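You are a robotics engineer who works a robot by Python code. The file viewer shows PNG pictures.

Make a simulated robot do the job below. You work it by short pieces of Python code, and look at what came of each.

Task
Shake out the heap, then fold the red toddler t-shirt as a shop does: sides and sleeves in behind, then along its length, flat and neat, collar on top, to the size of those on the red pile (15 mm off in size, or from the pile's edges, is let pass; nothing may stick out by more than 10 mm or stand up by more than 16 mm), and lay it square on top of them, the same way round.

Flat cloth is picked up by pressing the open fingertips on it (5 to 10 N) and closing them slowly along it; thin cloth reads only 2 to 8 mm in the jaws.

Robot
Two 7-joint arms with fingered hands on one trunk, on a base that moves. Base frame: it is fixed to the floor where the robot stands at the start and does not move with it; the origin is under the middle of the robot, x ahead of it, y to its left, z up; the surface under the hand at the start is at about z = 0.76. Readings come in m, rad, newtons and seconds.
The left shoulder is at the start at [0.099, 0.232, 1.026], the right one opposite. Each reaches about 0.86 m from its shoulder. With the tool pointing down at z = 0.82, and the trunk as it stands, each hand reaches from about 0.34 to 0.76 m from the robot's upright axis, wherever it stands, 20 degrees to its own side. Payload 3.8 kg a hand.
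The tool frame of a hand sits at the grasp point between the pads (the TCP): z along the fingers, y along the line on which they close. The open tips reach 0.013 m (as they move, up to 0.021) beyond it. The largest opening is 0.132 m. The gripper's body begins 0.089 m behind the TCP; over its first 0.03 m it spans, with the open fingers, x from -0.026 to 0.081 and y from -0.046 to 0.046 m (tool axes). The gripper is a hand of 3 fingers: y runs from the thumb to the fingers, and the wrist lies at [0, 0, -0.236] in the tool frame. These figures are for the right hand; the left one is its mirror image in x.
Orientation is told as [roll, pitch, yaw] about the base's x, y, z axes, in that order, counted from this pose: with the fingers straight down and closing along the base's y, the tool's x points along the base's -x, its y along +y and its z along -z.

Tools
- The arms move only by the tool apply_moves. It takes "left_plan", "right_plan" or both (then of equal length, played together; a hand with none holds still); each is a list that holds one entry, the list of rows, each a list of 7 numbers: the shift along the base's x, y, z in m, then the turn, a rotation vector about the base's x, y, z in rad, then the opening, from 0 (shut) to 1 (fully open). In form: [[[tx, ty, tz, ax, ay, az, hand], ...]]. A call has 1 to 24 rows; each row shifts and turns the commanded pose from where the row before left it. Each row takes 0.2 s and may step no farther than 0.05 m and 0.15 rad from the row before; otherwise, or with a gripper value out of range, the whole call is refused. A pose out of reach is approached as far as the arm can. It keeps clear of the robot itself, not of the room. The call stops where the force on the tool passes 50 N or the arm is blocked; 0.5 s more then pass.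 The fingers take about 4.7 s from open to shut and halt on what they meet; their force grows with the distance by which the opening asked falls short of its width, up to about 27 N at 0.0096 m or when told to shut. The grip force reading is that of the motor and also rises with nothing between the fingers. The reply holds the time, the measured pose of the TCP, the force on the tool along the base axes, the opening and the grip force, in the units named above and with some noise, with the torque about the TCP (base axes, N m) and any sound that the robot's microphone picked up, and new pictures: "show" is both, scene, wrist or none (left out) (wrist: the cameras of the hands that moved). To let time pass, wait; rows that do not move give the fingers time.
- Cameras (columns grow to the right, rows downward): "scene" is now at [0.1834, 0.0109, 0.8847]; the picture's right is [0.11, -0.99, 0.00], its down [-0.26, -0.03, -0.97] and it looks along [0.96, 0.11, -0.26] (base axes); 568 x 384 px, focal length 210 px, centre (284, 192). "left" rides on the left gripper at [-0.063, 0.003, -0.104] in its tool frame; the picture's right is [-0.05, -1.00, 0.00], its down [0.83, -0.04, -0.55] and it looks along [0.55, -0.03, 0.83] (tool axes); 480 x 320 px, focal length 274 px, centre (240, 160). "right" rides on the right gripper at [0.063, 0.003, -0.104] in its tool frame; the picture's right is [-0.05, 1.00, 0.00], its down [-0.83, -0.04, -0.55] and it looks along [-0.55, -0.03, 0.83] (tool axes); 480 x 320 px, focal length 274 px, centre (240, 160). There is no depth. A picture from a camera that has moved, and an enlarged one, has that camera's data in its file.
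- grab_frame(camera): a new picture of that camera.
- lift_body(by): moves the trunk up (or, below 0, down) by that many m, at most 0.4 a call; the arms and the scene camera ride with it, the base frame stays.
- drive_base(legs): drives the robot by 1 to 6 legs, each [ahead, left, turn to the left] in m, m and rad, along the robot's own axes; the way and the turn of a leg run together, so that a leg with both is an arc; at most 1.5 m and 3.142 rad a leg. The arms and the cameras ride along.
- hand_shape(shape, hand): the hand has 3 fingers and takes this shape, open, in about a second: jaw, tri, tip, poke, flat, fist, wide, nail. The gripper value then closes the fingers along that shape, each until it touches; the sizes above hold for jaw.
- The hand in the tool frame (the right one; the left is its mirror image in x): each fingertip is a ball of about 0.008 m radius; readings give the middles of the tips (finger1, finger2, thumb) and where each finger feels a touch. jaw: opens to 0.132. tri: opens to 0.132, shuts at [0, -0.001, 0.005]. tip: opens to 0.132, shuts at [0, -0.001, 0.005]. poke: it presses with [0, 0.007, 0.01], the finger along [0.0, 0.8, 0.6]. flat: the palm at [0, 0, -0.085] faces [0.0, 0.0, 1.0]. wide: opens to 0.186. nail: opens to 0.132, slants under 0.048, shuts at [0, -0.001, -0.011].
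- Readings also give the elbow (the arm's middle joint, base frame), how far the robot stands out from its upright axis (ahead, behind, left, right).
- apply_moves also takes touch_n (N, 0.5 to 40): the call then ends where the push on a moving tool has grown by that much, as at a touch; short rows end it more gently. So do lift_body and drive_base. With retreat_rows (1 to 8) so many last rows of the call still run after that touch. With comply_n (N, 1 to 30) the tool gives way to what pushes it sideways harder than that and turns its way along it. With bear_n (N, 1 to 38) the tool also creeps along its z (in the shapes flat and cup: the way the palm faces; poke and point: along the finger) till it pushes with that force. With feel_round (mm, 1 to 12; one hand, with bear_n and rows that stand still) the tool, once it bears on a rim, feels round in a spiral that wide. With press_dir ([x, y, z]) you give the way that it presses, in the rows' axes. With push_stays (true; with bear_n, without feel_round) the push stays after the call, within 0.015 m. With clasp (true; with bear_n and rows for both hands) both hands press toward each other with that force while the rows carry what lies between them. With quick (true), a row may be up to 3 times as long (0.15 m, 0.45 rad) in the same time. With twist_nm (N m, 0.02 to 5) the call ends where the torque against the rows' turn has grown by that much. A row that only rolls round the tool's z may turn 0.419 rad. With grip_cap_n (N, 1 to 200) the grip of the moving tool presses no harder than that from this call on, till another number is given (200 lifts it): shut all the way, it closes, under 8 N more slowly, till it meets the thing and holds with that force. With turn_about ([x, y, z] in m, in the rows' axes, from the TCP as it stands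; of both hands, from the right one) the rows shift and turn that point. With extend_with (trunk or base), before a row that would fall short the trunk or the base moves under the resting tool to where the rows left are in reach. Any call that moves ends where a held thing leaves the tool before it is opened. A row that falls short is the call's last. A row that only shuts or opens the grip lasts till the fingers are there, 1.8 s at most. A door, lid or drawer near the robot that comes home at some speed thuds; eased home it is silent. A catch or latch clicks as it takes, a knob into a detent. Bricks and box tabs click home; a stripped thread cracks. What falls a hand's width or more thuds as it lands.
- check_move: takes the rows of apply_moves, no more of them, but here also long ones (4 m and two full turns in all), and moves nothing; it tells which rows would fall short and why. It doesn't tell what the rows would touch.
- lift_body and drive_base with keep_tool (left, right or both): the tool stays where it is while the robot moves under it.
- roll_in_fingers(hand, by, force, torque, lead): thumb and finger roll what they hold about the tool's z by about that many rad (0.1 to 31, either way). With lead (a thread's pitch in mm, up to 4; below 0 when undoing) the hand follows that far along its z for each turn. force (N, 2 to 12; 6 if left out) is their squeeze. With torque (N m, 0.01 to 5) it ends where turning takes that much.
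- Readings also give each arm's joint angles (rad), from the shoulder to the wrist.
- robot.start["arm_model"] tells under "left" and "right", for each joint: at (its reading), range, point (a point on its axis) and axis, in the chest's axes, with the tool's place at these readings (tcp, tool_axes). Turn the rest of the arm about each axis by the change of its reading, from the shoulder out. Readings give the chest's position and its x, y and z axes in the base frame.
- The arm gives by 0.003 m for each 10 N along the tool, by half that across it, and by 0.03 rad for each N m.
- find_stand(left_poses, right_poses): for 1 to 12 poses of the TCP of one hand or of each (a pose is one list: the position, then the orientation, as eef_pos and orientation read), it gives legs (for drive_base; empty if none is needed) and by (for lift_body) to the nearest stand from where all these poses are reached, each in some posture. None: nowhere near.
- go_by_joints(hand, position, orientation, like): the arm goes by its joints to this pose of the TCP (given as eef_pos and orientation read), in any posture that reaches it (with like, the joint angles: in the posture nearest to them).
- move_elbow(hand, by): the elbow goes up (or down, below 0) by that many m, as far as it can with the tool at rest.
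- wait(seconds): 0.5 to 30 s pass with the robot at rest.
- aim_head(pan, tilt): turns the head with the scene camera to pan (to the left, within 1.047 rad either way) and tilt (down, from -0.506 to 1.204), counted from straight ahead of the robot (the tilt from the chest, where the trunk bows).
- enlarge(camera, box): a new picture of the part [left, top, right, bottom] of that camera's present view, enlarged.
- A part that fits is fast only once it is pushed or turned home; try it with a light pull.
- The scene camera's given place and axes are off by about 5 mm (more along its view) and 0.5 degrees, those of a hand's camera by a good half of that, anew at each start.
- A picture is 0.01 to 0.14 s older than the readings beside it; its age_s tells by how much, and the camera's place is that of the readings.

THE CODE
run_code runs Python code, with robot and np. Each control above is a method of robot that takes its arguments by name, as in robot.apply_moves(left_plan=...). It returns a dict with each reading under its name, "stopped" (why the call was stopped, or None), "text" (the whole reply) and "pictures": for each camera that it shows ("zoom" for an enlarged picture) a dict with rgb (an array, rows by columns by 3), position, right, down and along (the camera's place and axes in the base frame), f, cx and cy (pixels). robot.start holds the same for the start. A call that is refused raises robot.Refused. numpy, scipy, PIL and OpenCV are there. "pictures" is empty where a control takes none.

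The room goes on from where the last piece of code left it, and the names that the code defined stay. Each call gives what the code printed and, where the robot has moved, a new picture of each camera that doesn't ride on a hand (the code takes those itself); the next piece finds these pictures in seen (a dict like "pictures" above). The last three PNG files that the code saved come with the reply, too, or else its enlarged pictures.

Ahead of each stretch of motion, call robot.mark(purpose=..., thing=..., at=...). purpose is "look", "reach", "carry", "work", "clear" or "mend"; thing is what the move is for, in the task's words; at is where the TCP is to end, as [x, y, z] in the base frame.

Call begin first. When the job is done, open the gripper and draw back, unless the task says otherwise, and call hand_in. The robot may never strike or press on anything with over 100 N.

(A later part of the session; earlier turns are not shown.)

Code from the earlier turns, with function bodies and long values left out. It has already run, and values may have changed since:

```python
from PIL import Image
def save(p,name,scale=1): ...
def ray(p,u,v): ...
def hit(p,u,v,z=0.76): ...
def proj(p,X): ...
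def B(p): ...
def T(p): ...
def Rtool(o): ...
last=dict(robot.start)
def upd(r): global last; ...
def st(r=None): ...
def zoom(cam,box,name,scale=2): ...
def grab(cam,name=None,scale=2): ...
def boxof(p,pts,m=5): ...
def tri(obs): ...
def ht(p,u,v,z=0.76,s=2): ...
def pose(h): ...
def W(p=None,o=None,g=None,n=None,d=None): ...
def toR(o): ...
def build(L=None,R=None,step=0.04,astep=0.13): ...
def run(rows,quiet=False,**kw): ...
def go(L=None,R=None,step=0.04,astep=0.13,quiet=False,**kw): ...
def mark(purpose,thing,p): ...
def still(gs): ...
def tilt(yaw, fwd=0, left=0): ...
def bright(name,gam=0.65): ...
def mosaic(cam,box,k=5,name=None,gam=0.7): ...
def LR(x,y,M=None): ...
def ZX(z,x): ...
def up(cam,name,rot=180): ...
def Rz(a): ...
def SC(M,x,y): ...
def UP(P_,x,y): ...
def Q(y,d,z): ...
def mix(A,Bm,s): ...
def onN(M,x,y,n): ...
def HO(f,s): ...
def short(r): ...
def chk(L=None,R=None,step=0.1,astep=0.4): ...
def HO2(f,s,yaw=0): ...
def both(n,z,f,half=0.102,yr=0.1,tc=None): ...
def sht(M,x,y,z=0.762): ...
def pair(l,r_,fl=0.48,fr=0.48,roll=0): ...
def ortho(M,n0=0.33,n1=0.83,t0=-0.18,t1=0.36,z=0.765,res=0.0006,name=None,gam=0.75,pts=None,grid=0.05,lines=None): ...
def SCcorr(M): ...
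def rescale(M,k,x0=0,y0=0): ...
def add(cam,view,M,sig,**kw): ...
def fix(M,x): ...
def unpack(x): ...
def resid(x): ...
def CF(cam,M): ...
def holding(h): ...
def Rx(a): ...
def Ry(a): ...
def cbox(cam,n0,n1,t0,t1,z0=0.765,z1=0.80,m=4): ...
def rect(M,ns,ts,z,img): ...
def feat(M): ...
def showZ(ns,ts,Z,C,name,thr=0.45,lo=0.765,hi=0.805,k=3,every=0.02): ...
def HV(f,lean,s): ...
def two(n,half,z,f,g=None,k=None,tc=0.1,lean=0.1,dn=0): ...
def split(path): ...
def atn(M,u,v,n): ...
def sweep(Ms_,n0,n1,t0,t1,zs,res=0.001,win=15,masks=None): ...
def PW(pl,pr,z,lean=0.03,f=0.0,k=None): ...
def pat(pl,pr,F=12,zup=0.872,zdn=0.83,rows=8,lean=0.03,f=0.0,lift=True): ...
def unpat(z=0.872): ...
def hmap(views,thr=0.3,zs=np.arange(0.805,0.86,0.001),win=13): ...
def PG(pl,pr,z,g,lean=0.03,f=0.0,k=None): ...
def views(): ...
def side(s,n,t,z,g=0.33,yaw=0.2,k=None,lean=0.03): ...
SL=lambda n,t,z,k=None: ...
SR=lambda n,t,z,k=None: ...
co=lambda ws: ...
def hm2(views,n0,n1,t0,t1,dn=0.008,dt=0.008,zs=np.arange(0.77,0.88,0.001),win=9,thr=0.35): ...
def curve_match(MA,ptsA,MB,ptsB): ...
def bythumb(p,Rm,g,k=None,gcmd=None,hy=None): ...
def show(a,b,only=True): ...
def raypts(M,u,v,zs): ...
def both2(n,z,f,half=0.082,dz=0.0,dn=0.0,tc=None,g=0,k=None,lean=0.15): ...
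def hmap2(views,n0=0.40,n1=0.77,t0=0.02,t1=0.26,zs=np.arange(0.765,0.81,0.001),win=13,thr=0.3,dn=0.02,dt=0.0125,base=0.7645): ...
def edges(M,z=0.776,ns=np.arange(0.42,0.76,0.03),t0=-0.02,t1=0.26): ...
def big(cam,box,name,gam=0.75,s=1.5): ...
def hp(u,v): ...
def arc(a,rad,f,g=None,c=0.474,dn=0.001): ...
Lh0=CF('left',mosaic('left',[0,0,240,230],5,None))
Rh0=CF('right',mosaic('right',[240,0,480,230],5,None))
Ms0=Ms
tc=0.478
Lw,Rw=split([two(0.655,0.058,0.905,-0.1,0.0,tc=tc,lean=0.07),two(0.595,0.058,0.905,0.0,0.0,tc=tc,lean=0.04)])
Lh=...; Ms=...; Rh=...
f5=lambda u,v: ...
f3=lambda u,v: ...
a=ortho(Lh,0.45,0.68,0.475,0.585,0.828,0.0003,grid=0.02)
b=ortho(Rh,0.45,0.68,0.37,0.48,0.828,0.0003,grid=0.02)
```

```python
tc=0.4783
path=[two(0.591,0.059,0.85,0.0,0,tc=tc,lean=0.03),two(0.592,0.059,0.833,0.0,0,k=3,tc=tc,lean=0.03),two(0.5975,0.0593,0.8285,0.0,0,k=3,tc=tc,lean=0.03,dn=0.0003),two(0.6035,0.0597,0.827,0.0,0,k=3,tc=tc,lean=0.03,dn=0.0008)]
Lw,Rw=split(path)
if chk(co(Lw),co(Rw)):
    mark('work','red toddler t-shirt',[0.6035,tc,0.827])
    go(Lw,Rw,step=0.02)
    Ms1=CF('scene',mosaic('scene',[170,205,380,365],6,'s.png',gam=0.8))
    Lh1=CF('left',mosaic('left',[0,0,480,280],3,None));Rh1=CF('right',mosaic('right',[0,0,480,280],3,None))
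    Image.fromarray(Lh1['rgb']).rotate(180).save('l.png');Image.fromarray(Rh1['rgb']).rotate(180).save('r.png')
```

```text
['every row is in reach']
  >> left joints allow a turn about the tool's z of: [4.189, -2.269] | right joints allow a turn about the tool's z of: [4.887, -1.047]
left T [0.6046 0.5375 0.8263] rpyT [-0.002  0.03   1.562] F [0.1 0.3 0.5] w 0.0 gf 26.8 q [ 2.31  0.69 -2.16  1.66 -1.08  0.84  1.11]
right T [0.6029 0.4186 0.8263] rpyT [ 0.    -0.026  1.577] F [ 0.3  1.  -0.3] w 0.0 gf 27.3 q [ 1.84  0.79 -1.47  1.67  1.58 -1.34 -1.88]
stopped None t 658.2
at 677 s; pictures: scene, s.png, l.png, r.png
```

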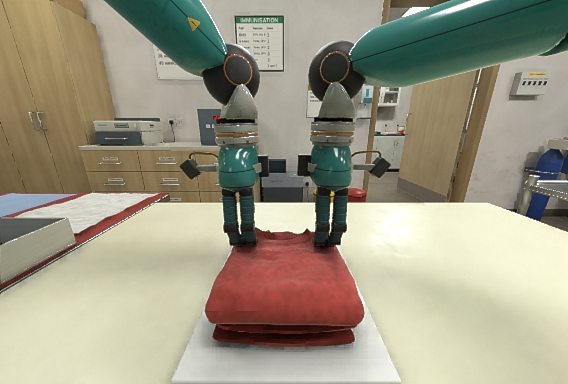

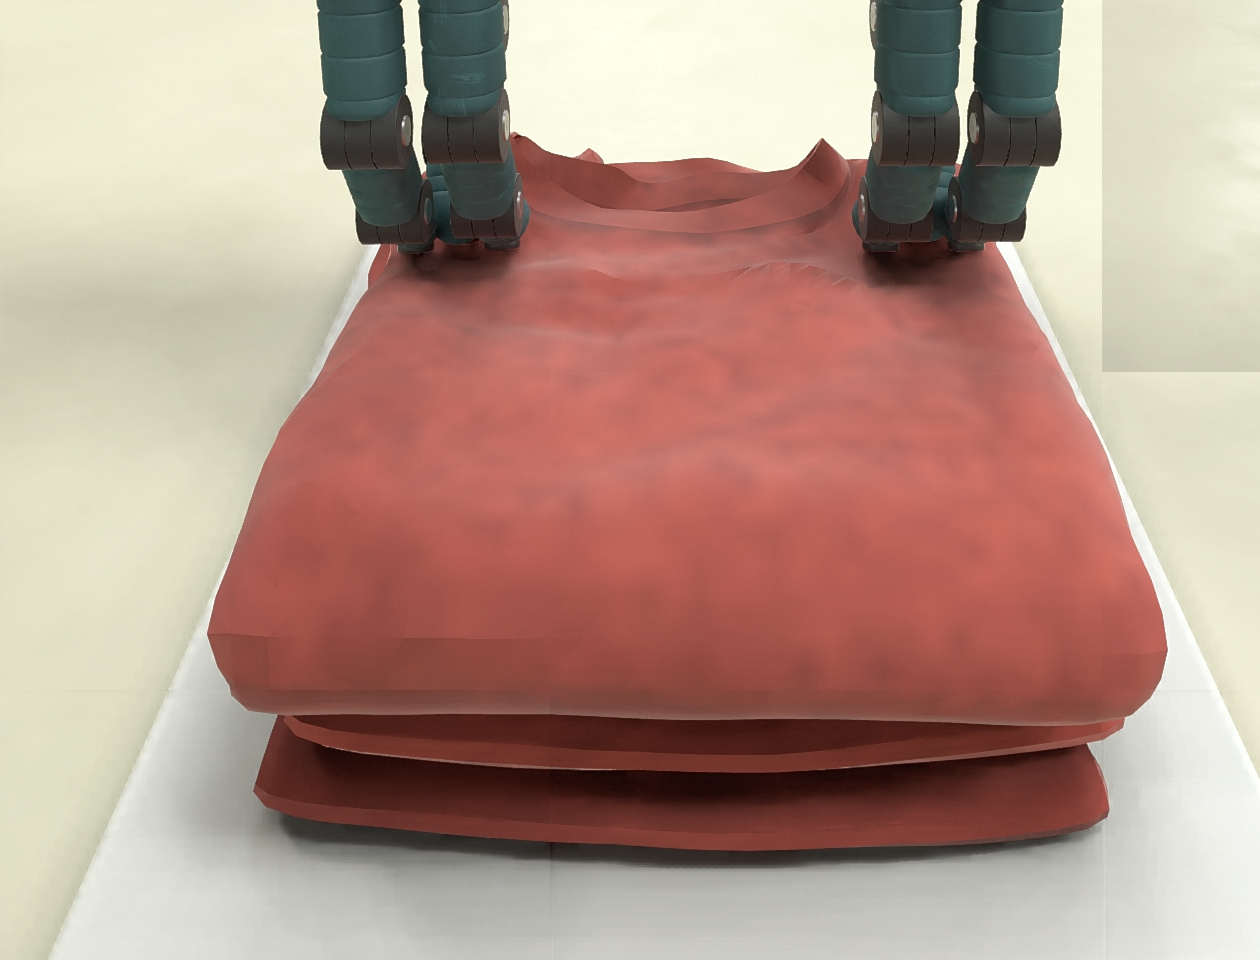

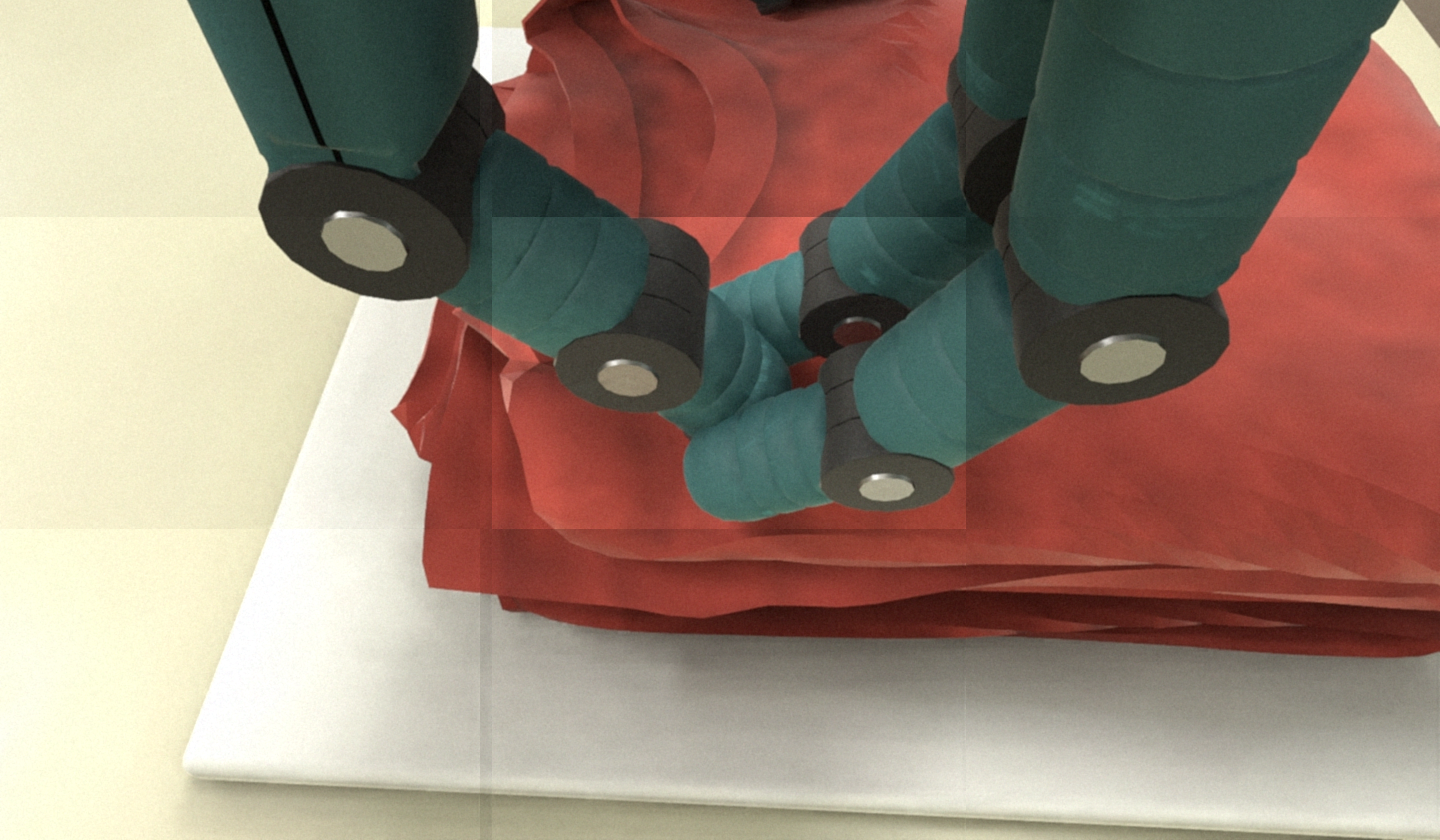

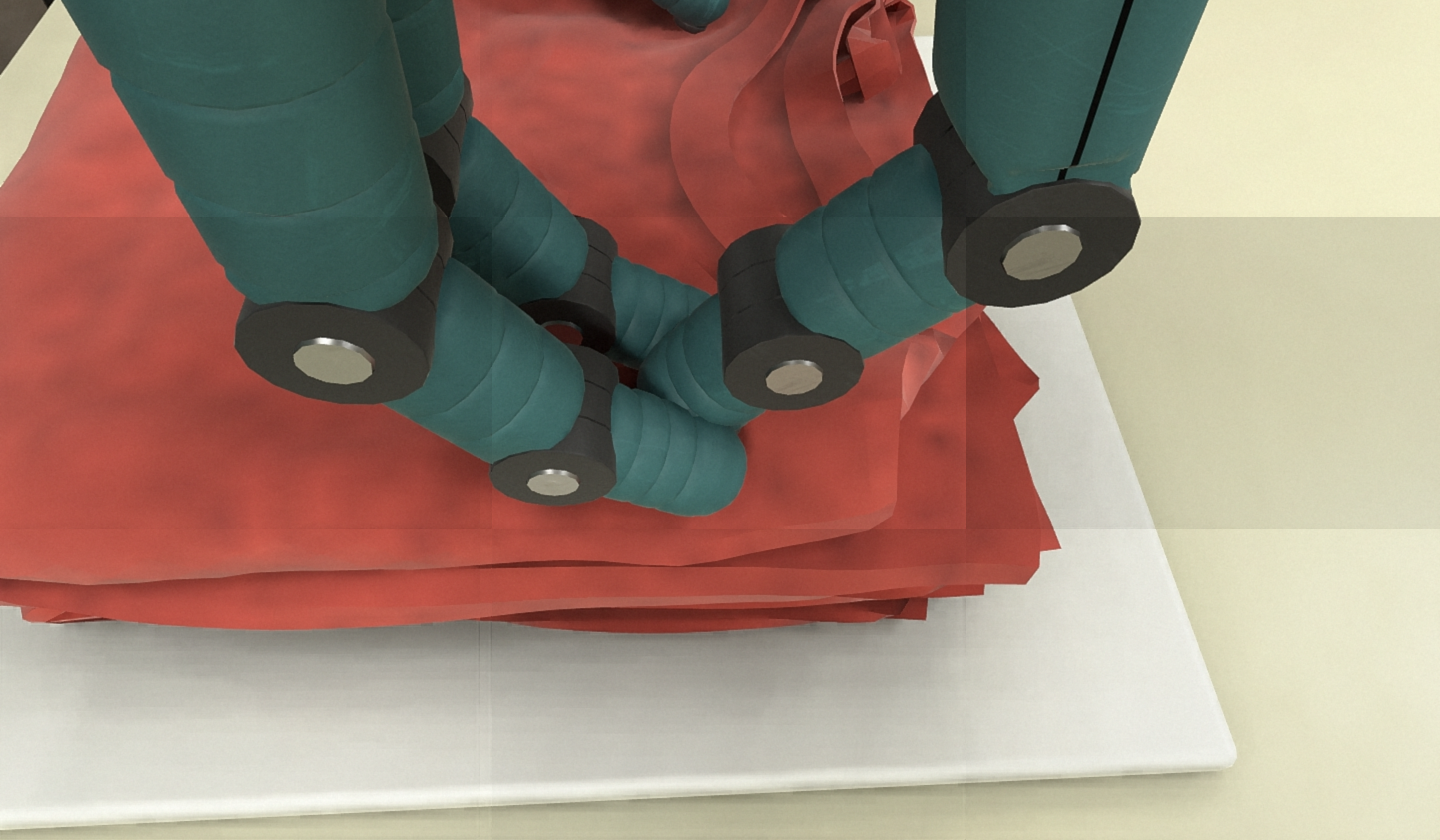

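```python
st()
g3=lambda u,v:(1440-u,840-v)
print('board far L',T(hit(Lh1,*g3(186,768),0.77)).round(4),' far R',T(hit(Rh1,*g3(1236,757),0.77)).round(4))
print('  before  L',T(hit(Lh,*f3(128,735),0.77)).round(4),' far R',T(hit(Rh,*f3(929,727),0.77)).round(4))
for z in (0.815,0.82,0.825): print(z,'shL',T(hit(Lh1,*g3(535,512),z)).round(4),'shR',T(hit(Rh1,*g3(893,513),z)).round(4),'neckL',T(hit(Lh1,*g3(455,310),z)).round(4))
for z in (0.803,0.808): print(z,'hemL',T(hit(Lh1,*g3(428,586),z)).round(4),'hemR',T(hit(Rh1,*g3(1030,583),z)).round(4),T(hit(Rh1,*g3(1060,547),z)).round(4))
print('before shL',T(hit(Lh,*f3(400,574),0.83)).round(4),'shR',T(hit(Rh,*f3(676,567),0.826)).round(4))
print('before hemL',T(hit(Lh,*f3(304,601),0.811)).round(4),'hemR',T(hit(Rh,*f3(775,616),0.806)).round(4))
print('neckR',tri([(Lh1,*g3(524,22)),(Ms1,822,139)]))
print('neckL',tri([(Lh1,*g3(455,310)),(Ms1,518,133)]))
```

```text
left T [0.6046 0.5375 0.8263] rpyT [-0.002  0.03   1.562] F [0.1 0.3 0.5] w 0.0 gf 26.8 q [ 2.31  0.69 -2.16  1.66 -1.08  0.84  1.11]
right T [0.6029 0.4186 0.8263] rpyT [ 0.    -0.026  1.577] F [ 0.3  1.  -0.3] w 0.0 gf 27.3 q [ 1.84  0.79 -1.47  1.67  1.58 -1.34 -1.88]
stopped None t 658.2
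board far L [0.6936 0.583  0.77  ]  far R [0.6928 0.3736 0.77  ]
  before  L [0.6943 0.5831 0.77  ]  far R [0.6942 0.3749 0.77  ]
0.815 shL [0.6296 0.5532 0.815 ] shR [0.6291 0.4018 0.815 ] neckL [0.65   0.5158 0.815 ]
0.82 shL [0.6283 0.5554 0.82  ] shR [0.6279 0.3996 0.82  ] neckL [0.6478 0.5197 0.82  ]
0.825 shL [0.627  0.5577 0.825 ] shR [0.6267 0.3974 0.825 ] neckL [0.6456 0.5236 0.825 ]
0.803 hemL [0.6472 0.5607 0.803 ] hemR [0.6515 0.3946 0.803 ] [0.6578 0.4003 0.803 ]
0.808 hemL [0.6453 0.5625 0.808 ] hemR [0.6495 0.3929 0.808 ] [0.6556 0.3983 0.808 ]
before shL [0.6217 0.5563 0.83  ] shR [0.6262 0.4013 0.826 ]
before hemL [0.6458 0.5583 0.811 ] hemR [0.6508 0.3949 0.806 ]
neckR (array([0.6508, 0.4389, 0.8228]), array([0.0015, 0.0015]))
neckL (array([0.6424, 0.5292, 0.8312]), array([0.0006, 0.0006]))
at 677 s; pictures: none, as the robot has not moved
```

```python
path=[two(0.6125,0.0597,0.8245,0.0,0,k=6,tc=tc,lean=0.03,dn=0.0015)]
Lw,Rw=split(path)
mark('work','red toddler t-shirt',[0.6125,tc,0.8245])
go(Lw,Rw,step=0.02)
Ms2=CF('scene',mosaic('scene',[170,205,380,365],6,'s.png',gam=0.8))
Lh2=CF('left',mosaic('left',[0,0,480,280],3,None));Rh2=CF('right',mosaic('right',[0,0,480,280],3,None))
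Image.fromarray(Lh2['rgb']).rotate(180).save('l.png');Image.fromarray(Rh2['rgb']).rotate(180).save('r.png')
```

```text
>> left joints allow a turn about the tool's z of: [4.189, -2.269] | right joints allow a turn about the tool's z of: [4.887, -1.047]
left T [0.6141 0.5387 0.8246] rpyT [-0.002  0.03   1.571] F [-0.2  0.1  0.5] w 0.0 gf 27.0 q [ 2.3   0.69 -2.15  1.62 -1.08  0.85  1.09]
right T [0.6102 0.4184 0.8253] rpyT [ 0.    -0.033  1.569] F [0.4 1.1 0. ] w 0.0 gf 26.7 q [ 1.83  0.79 -1.46  1.64  1.58 -1.34 -1.9 ]
stopped None t 679.3
at 698 s; pictures: scene, s.png, l.png, r.png
```

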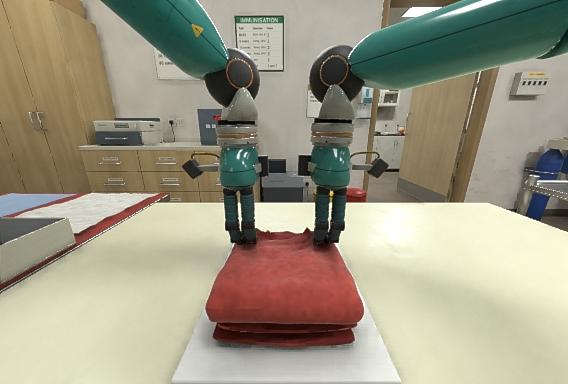

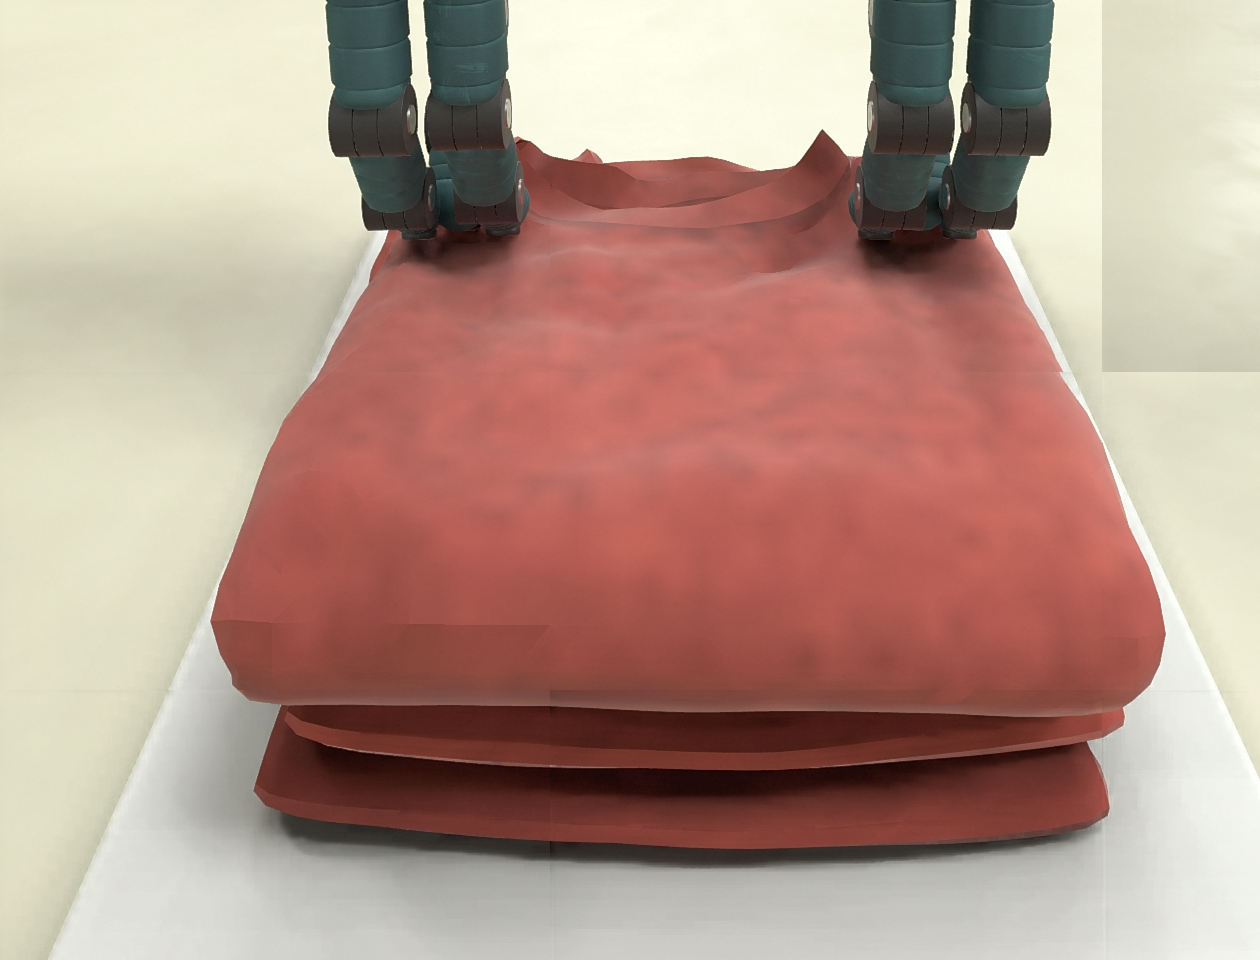

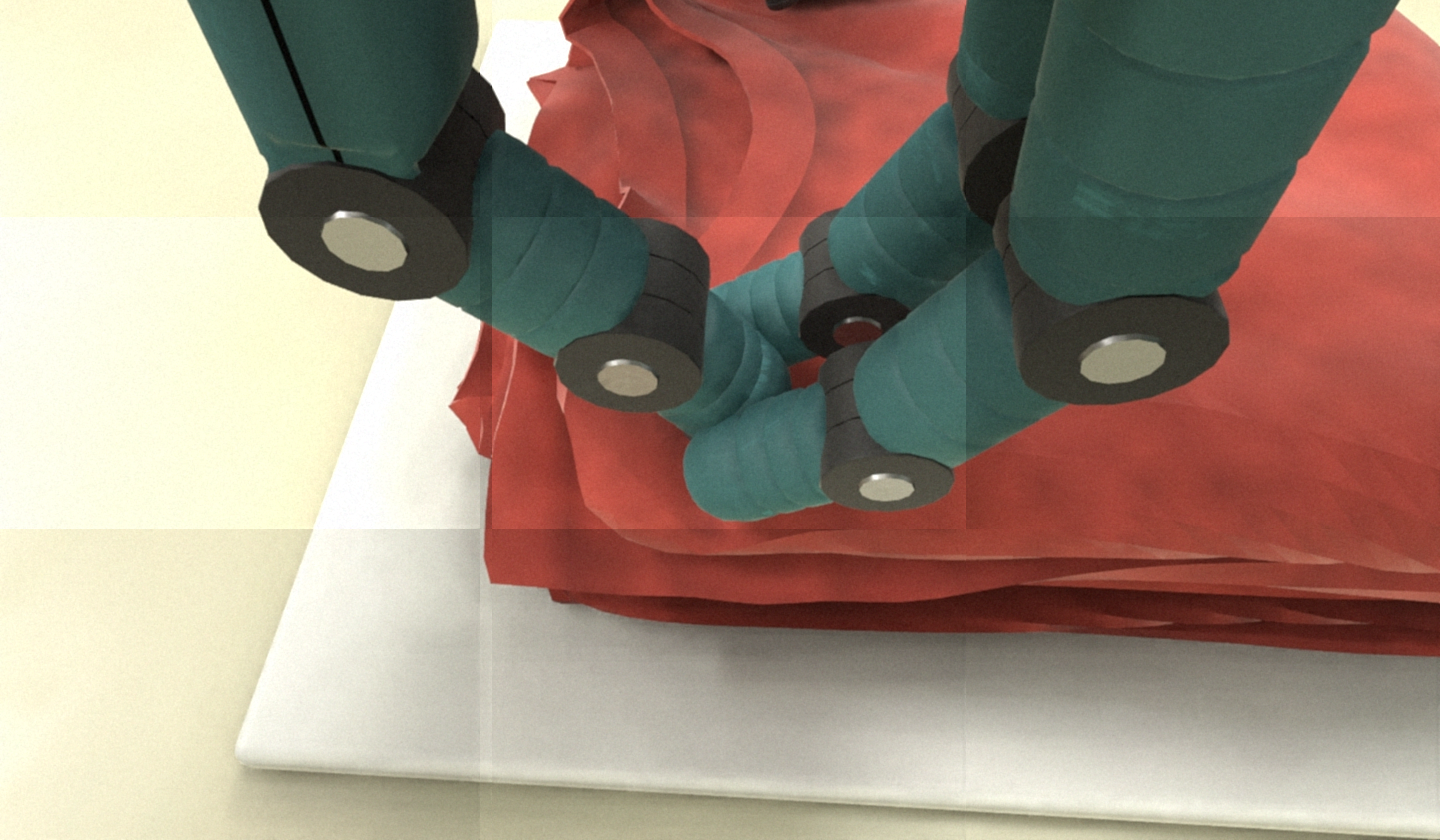

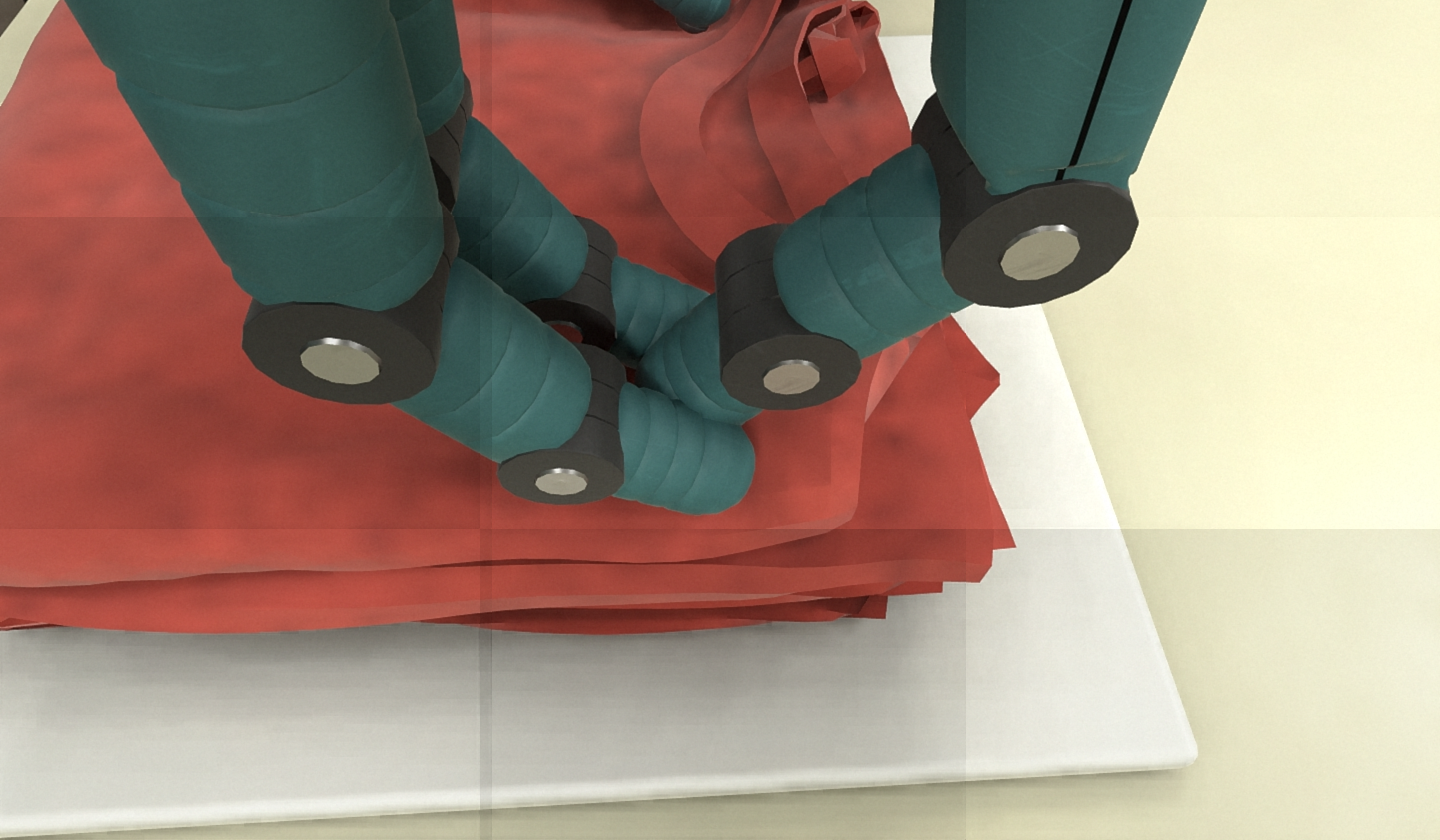

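```python
mark('work','red toddler t-shirt',[0.6125,tc,0.81])
r=run({'left':still([0]*8),'right':still([0]*8)},quiet=True,bear_n=11)
for h in('left','right'): print(h,pose(h)[0].round(4),T(last[h+'_contact_force']).round(1))
mark('reach','red toddler t-shirt',[0.494,tc,0.875])
pL,pR=pose('left')[0],pose('right')[0]
Lw,Rw=split([PW(pL[:2],pR[:2],0.852,k=3),PW((0.585,0.541),(0.585,0.416),0.878),PW((0.53,0.544),(0.53,0.414),0.885)])
go(Lw,Rw,step=0.025)
Ms3=CF('scene',mosaic('scene',[170,205,380,365],6,'s.png',gam=0.8))
Lh3=CF('left',mosaic('left',[0,0,480,280],3,None));Rh3=CF('right',mosaic('right',[0,0,480,280],3,None))
Image.fromarray(Lh3['rgb']).rotate(180).save('l.png');Image.fromarray(Rh3['rgb']).rotate(180).save('r.png')
H_,C_=hmap([Ms3,Lh3,Rh3])
```

```text
>> left joints allow a turn about the tool's z of: [4.189, -2.269] | right joints allow a turn about the tool's z of: [4.887, -1.047]
left [0.6141 0.5375 0.8054] [ 0.2 -0.2  7.1]
right [0.6103 0.4195 0.8037] [0.6 0.5 7.6]
  >> left joints allow a turn about the tool's z of: [4.363, -2.094] | right joints allow a turn about the tool's z of: [4.712, -1.222]
left T [0.5301 0.5446 0.8832] rpyT [0.002 0.028 1.571] F [ 0.2 -0.2  0.3] w 0.0 gf 3.7 q [ 2.52  0.81 -2.18  1.99 -1.1   0.82  1.3 ]
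right T [0.5306 0.4132 0.8817] rpyT [ 0.005 -0.028  1.569] F [ 0.8  0.8 -0.4] w 0.0 gf 2.6 q [ 1.91  0.91 -1.4   1.99  1.64 -1.41 -1.66]
stopped None t 703.2
       0.560 0.548 0.535 0.523 0.510 0.498 0.485 0.473 0.460 0.448 0.435 0.423 0.410 0.398
0.645      .     .     .     .     .     .    12     .    15     .     .     .     .     .
0.633      .     .    29    28    23    18     .     .     .    24    24    24    27     .
0.620     15    28    30    30    20    20    10     .    27    26    21    25    25     .
0.608     17    32    21    21    21    22     .     .    26    25    22    26    27     .
0.595      .    35    21    22    23    24     .     .    26    25    22     .    23    20
0.583      .    35     .     .     .    24     .     .     .    29    27    24    24    22
0.570      5    36     .     .    35     .    54     .    48    38    31    25    25     .
0.558      .    31    27     .     .    57     .     .     .    32    29    27    28    27
0.545      .    31    30    30    29     .     .     .    33    33    31    29    30    28
0.533      .    32    31    30    31    30    30     .    32    33    32    31    31     .
0.520      .    34    33    31    32    30    29    31    32    33    34    33    33    25
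0.508      .    34    33    32    32    30     .     .     .    34    34    33    32    27
0.495      .    35    34    33    32     .     .     .     .    34    33    32     .    26
0.483      .     .    33    33     .     .     .     .     .     .     .    30    28     .
0.470      .     .     .     .     .     .     .     .     .     .     .     .     .     .
at 703 s; pictures: scene, s.png, l.png, r.png
```

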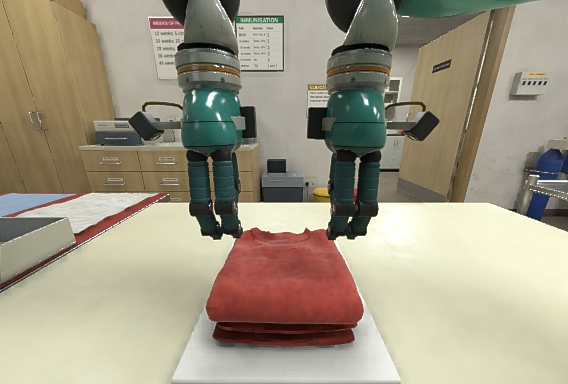

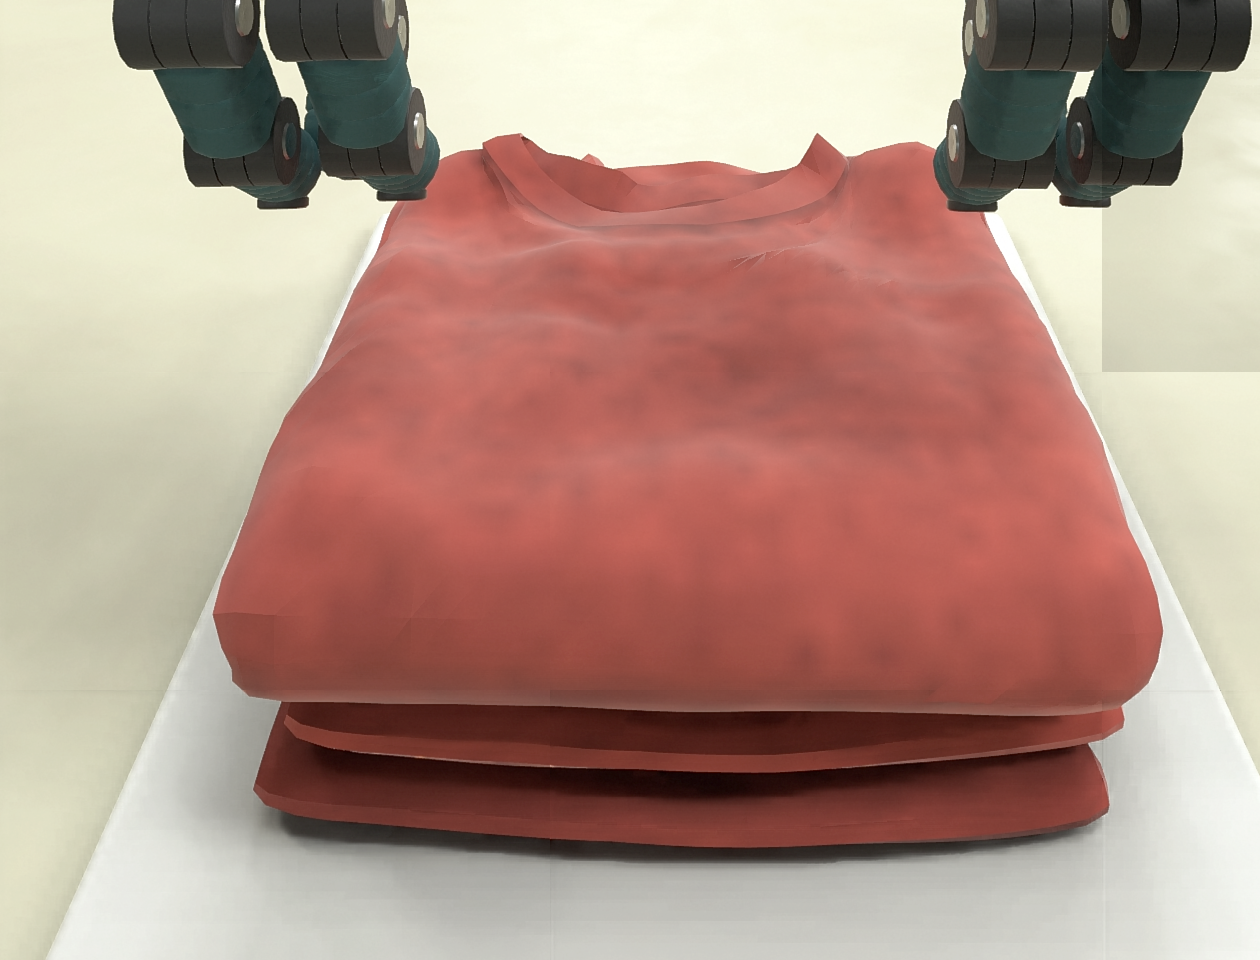

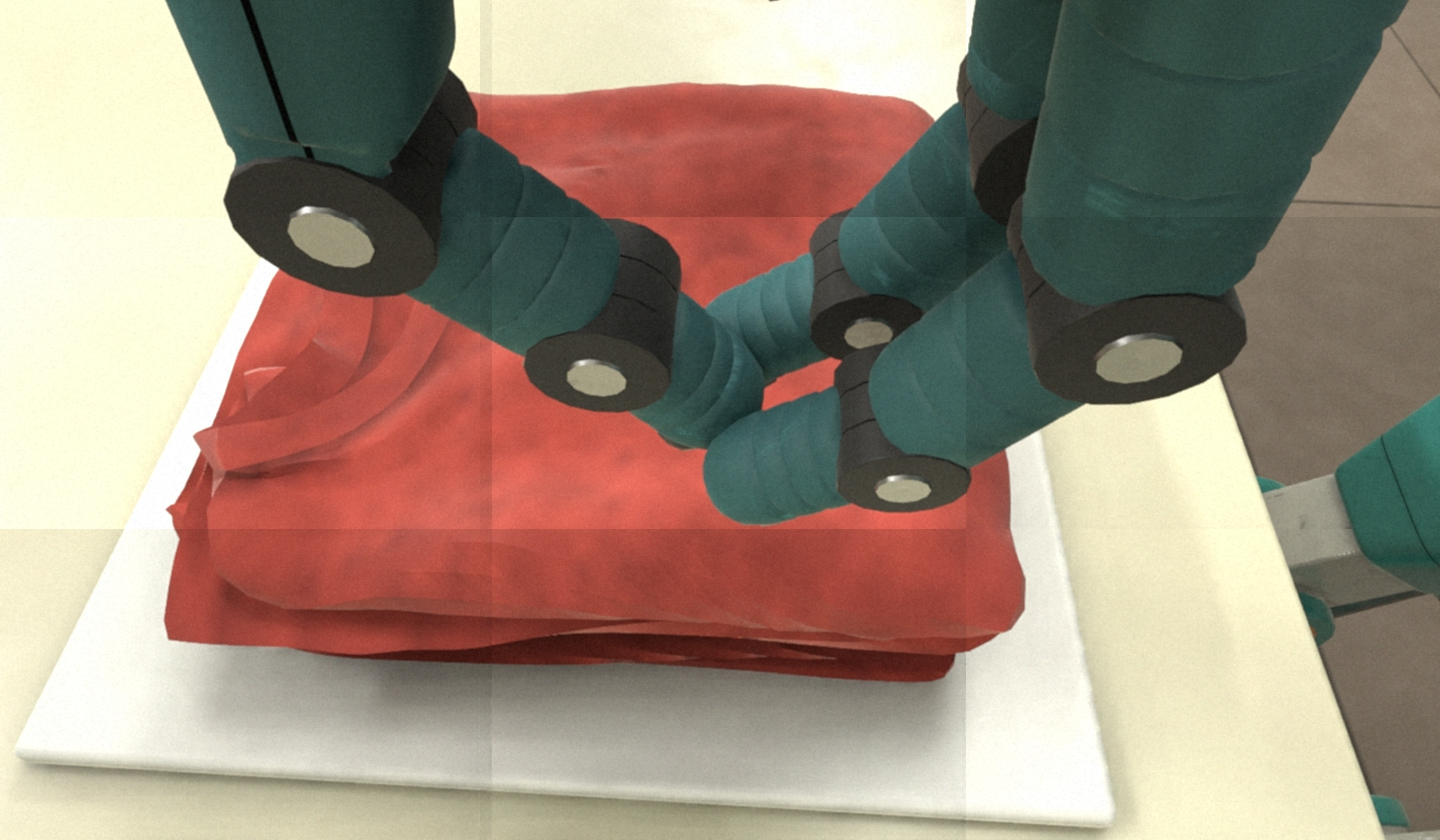

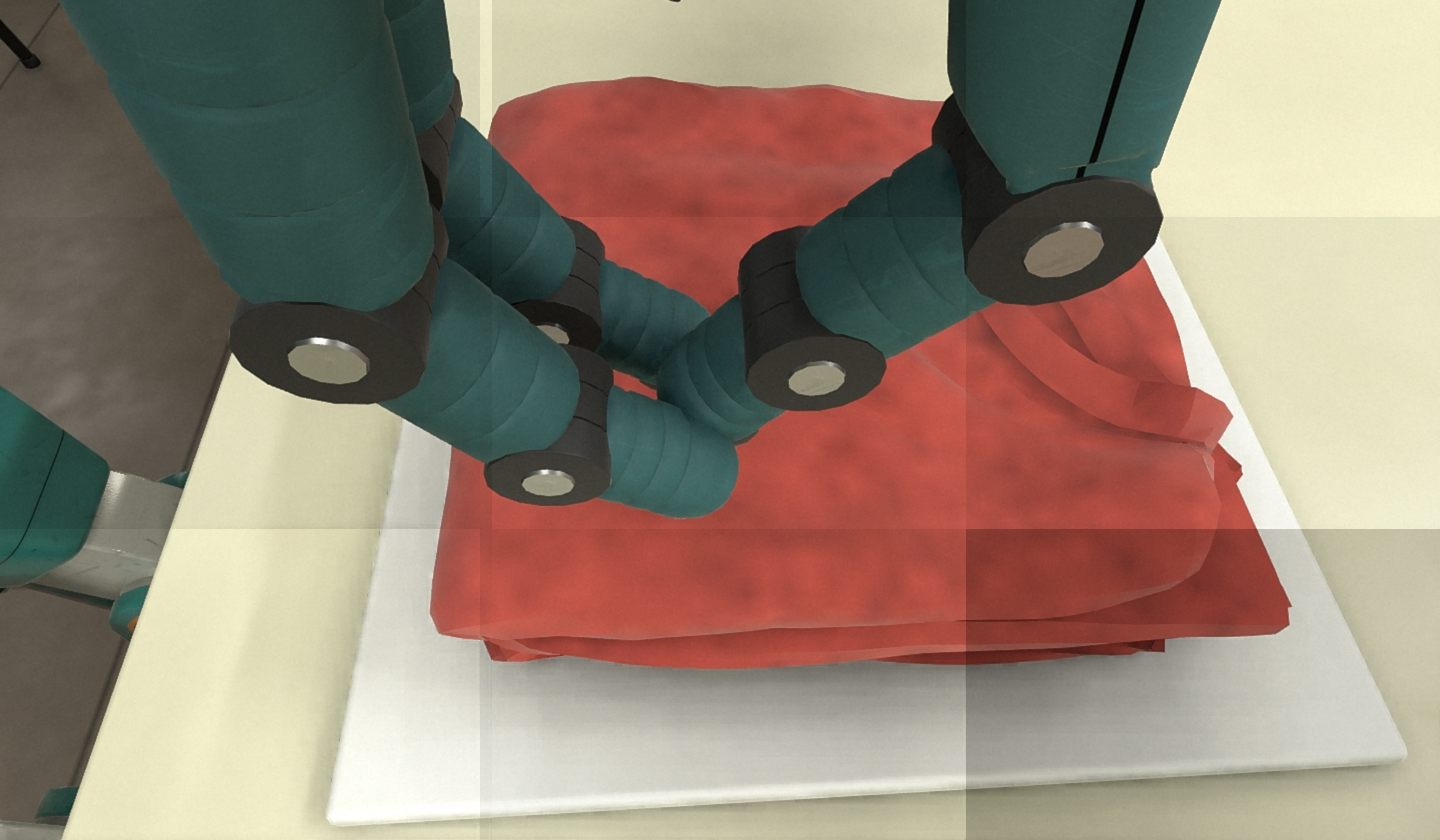

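```python
pat((0.492,0.5405),(0.493,0.4165),F=13,zup=0.862,zdn=0.822,rows=9,lift=False)
Ms4=CF('scene',mosaic('scene',[170,205,380,365],6,'s0.png',gam=0.8))
unpat(0.868)
Ms4=CF('scene',mosaic('scene',[170,205,380,365],6,'s.png',gam=0.8))
Lh4=CF('left',mosaic('left',[0,0,480,280],3,None));Rh4=CF('right',mosaic('right',[0,0,480,280],3,None))
Image.fromarray(np.vstack([Rh4['rgb'][:500],Lh4['rgb'][:500]])).rotate(180).save('lr.png')
H_,C_=hmap([Ms4,Lh4,Rh4])
```

```text
['every row is in reach']
  >> left joints allow a turn about the tool's z of: [4.538, -1.745] | right joints allow a turn about the tool's z of: [4.538, -1.396]
  >> left joints allow a turn about the tool's z of: [4.538, -1.745] | right joints allow a turn about the tool's z of: [4.712, -1.396]
left [0.4916 0.5391 0.8032] [-1.1  0.4  8.6]
right [0.4926 0.4178 0.7995] [-0.3  0.4 10. ]
  >> left joints allow a turn about the tool's z of: [4.538, -1.92] | right joints allow a turn about the tool's z of: [4.538, -1.396]
       0.560 0.548 0.535 0.523 0.510 0.498 0.485 0.473 0.460 0.448 0.435 0.423 0.410 0.398
0.645      .    15    15     .     .     .    14     .     .     .     .     .     .     .
0.633      .     6     .     .     .    22    17     .    24    10    25     .     .     .
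0.620      .    26    28    29    21     .     9     .     .     .    18     .     .     .
0.608      .    18    24    24    22     .    10     .     .     .     .    42    32     .
0.595      .    21    24    24    24    25     .     .    29    30     .     .    27     .
0.583      .    41     .    26    27    27     .     .    25    31     5    25     .     .
0.570      .     .    28    27    29    28     .     .     .    35    32    29    33    20
0.558     22     .    30    29    29    26     .     .     .     .     .     .     .     .
0.545      .     .    31     .    32    54     .     .    53    33    31    30    29     .
0.533      .     .    32    32    23    38    56    56    53    33    32    30    30    12
0.520      .    31    31    30     .     .     .     .    29    32    33    31    30    12
0.508      .    31    31    28    30    18    32     .    30    31    31    30    30    22
0.495      .    31    32    29    29    28     8    31    30    31    29    28    28    21
0.483      .    28    29    29    28    27    26     .    29    27     .    22    22    19
0.470      .    22    24    25    24    24    25     .    41    39    19    20    17     .
at 715 s; pictures: scene, s0.png, s.png, lr.png
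```

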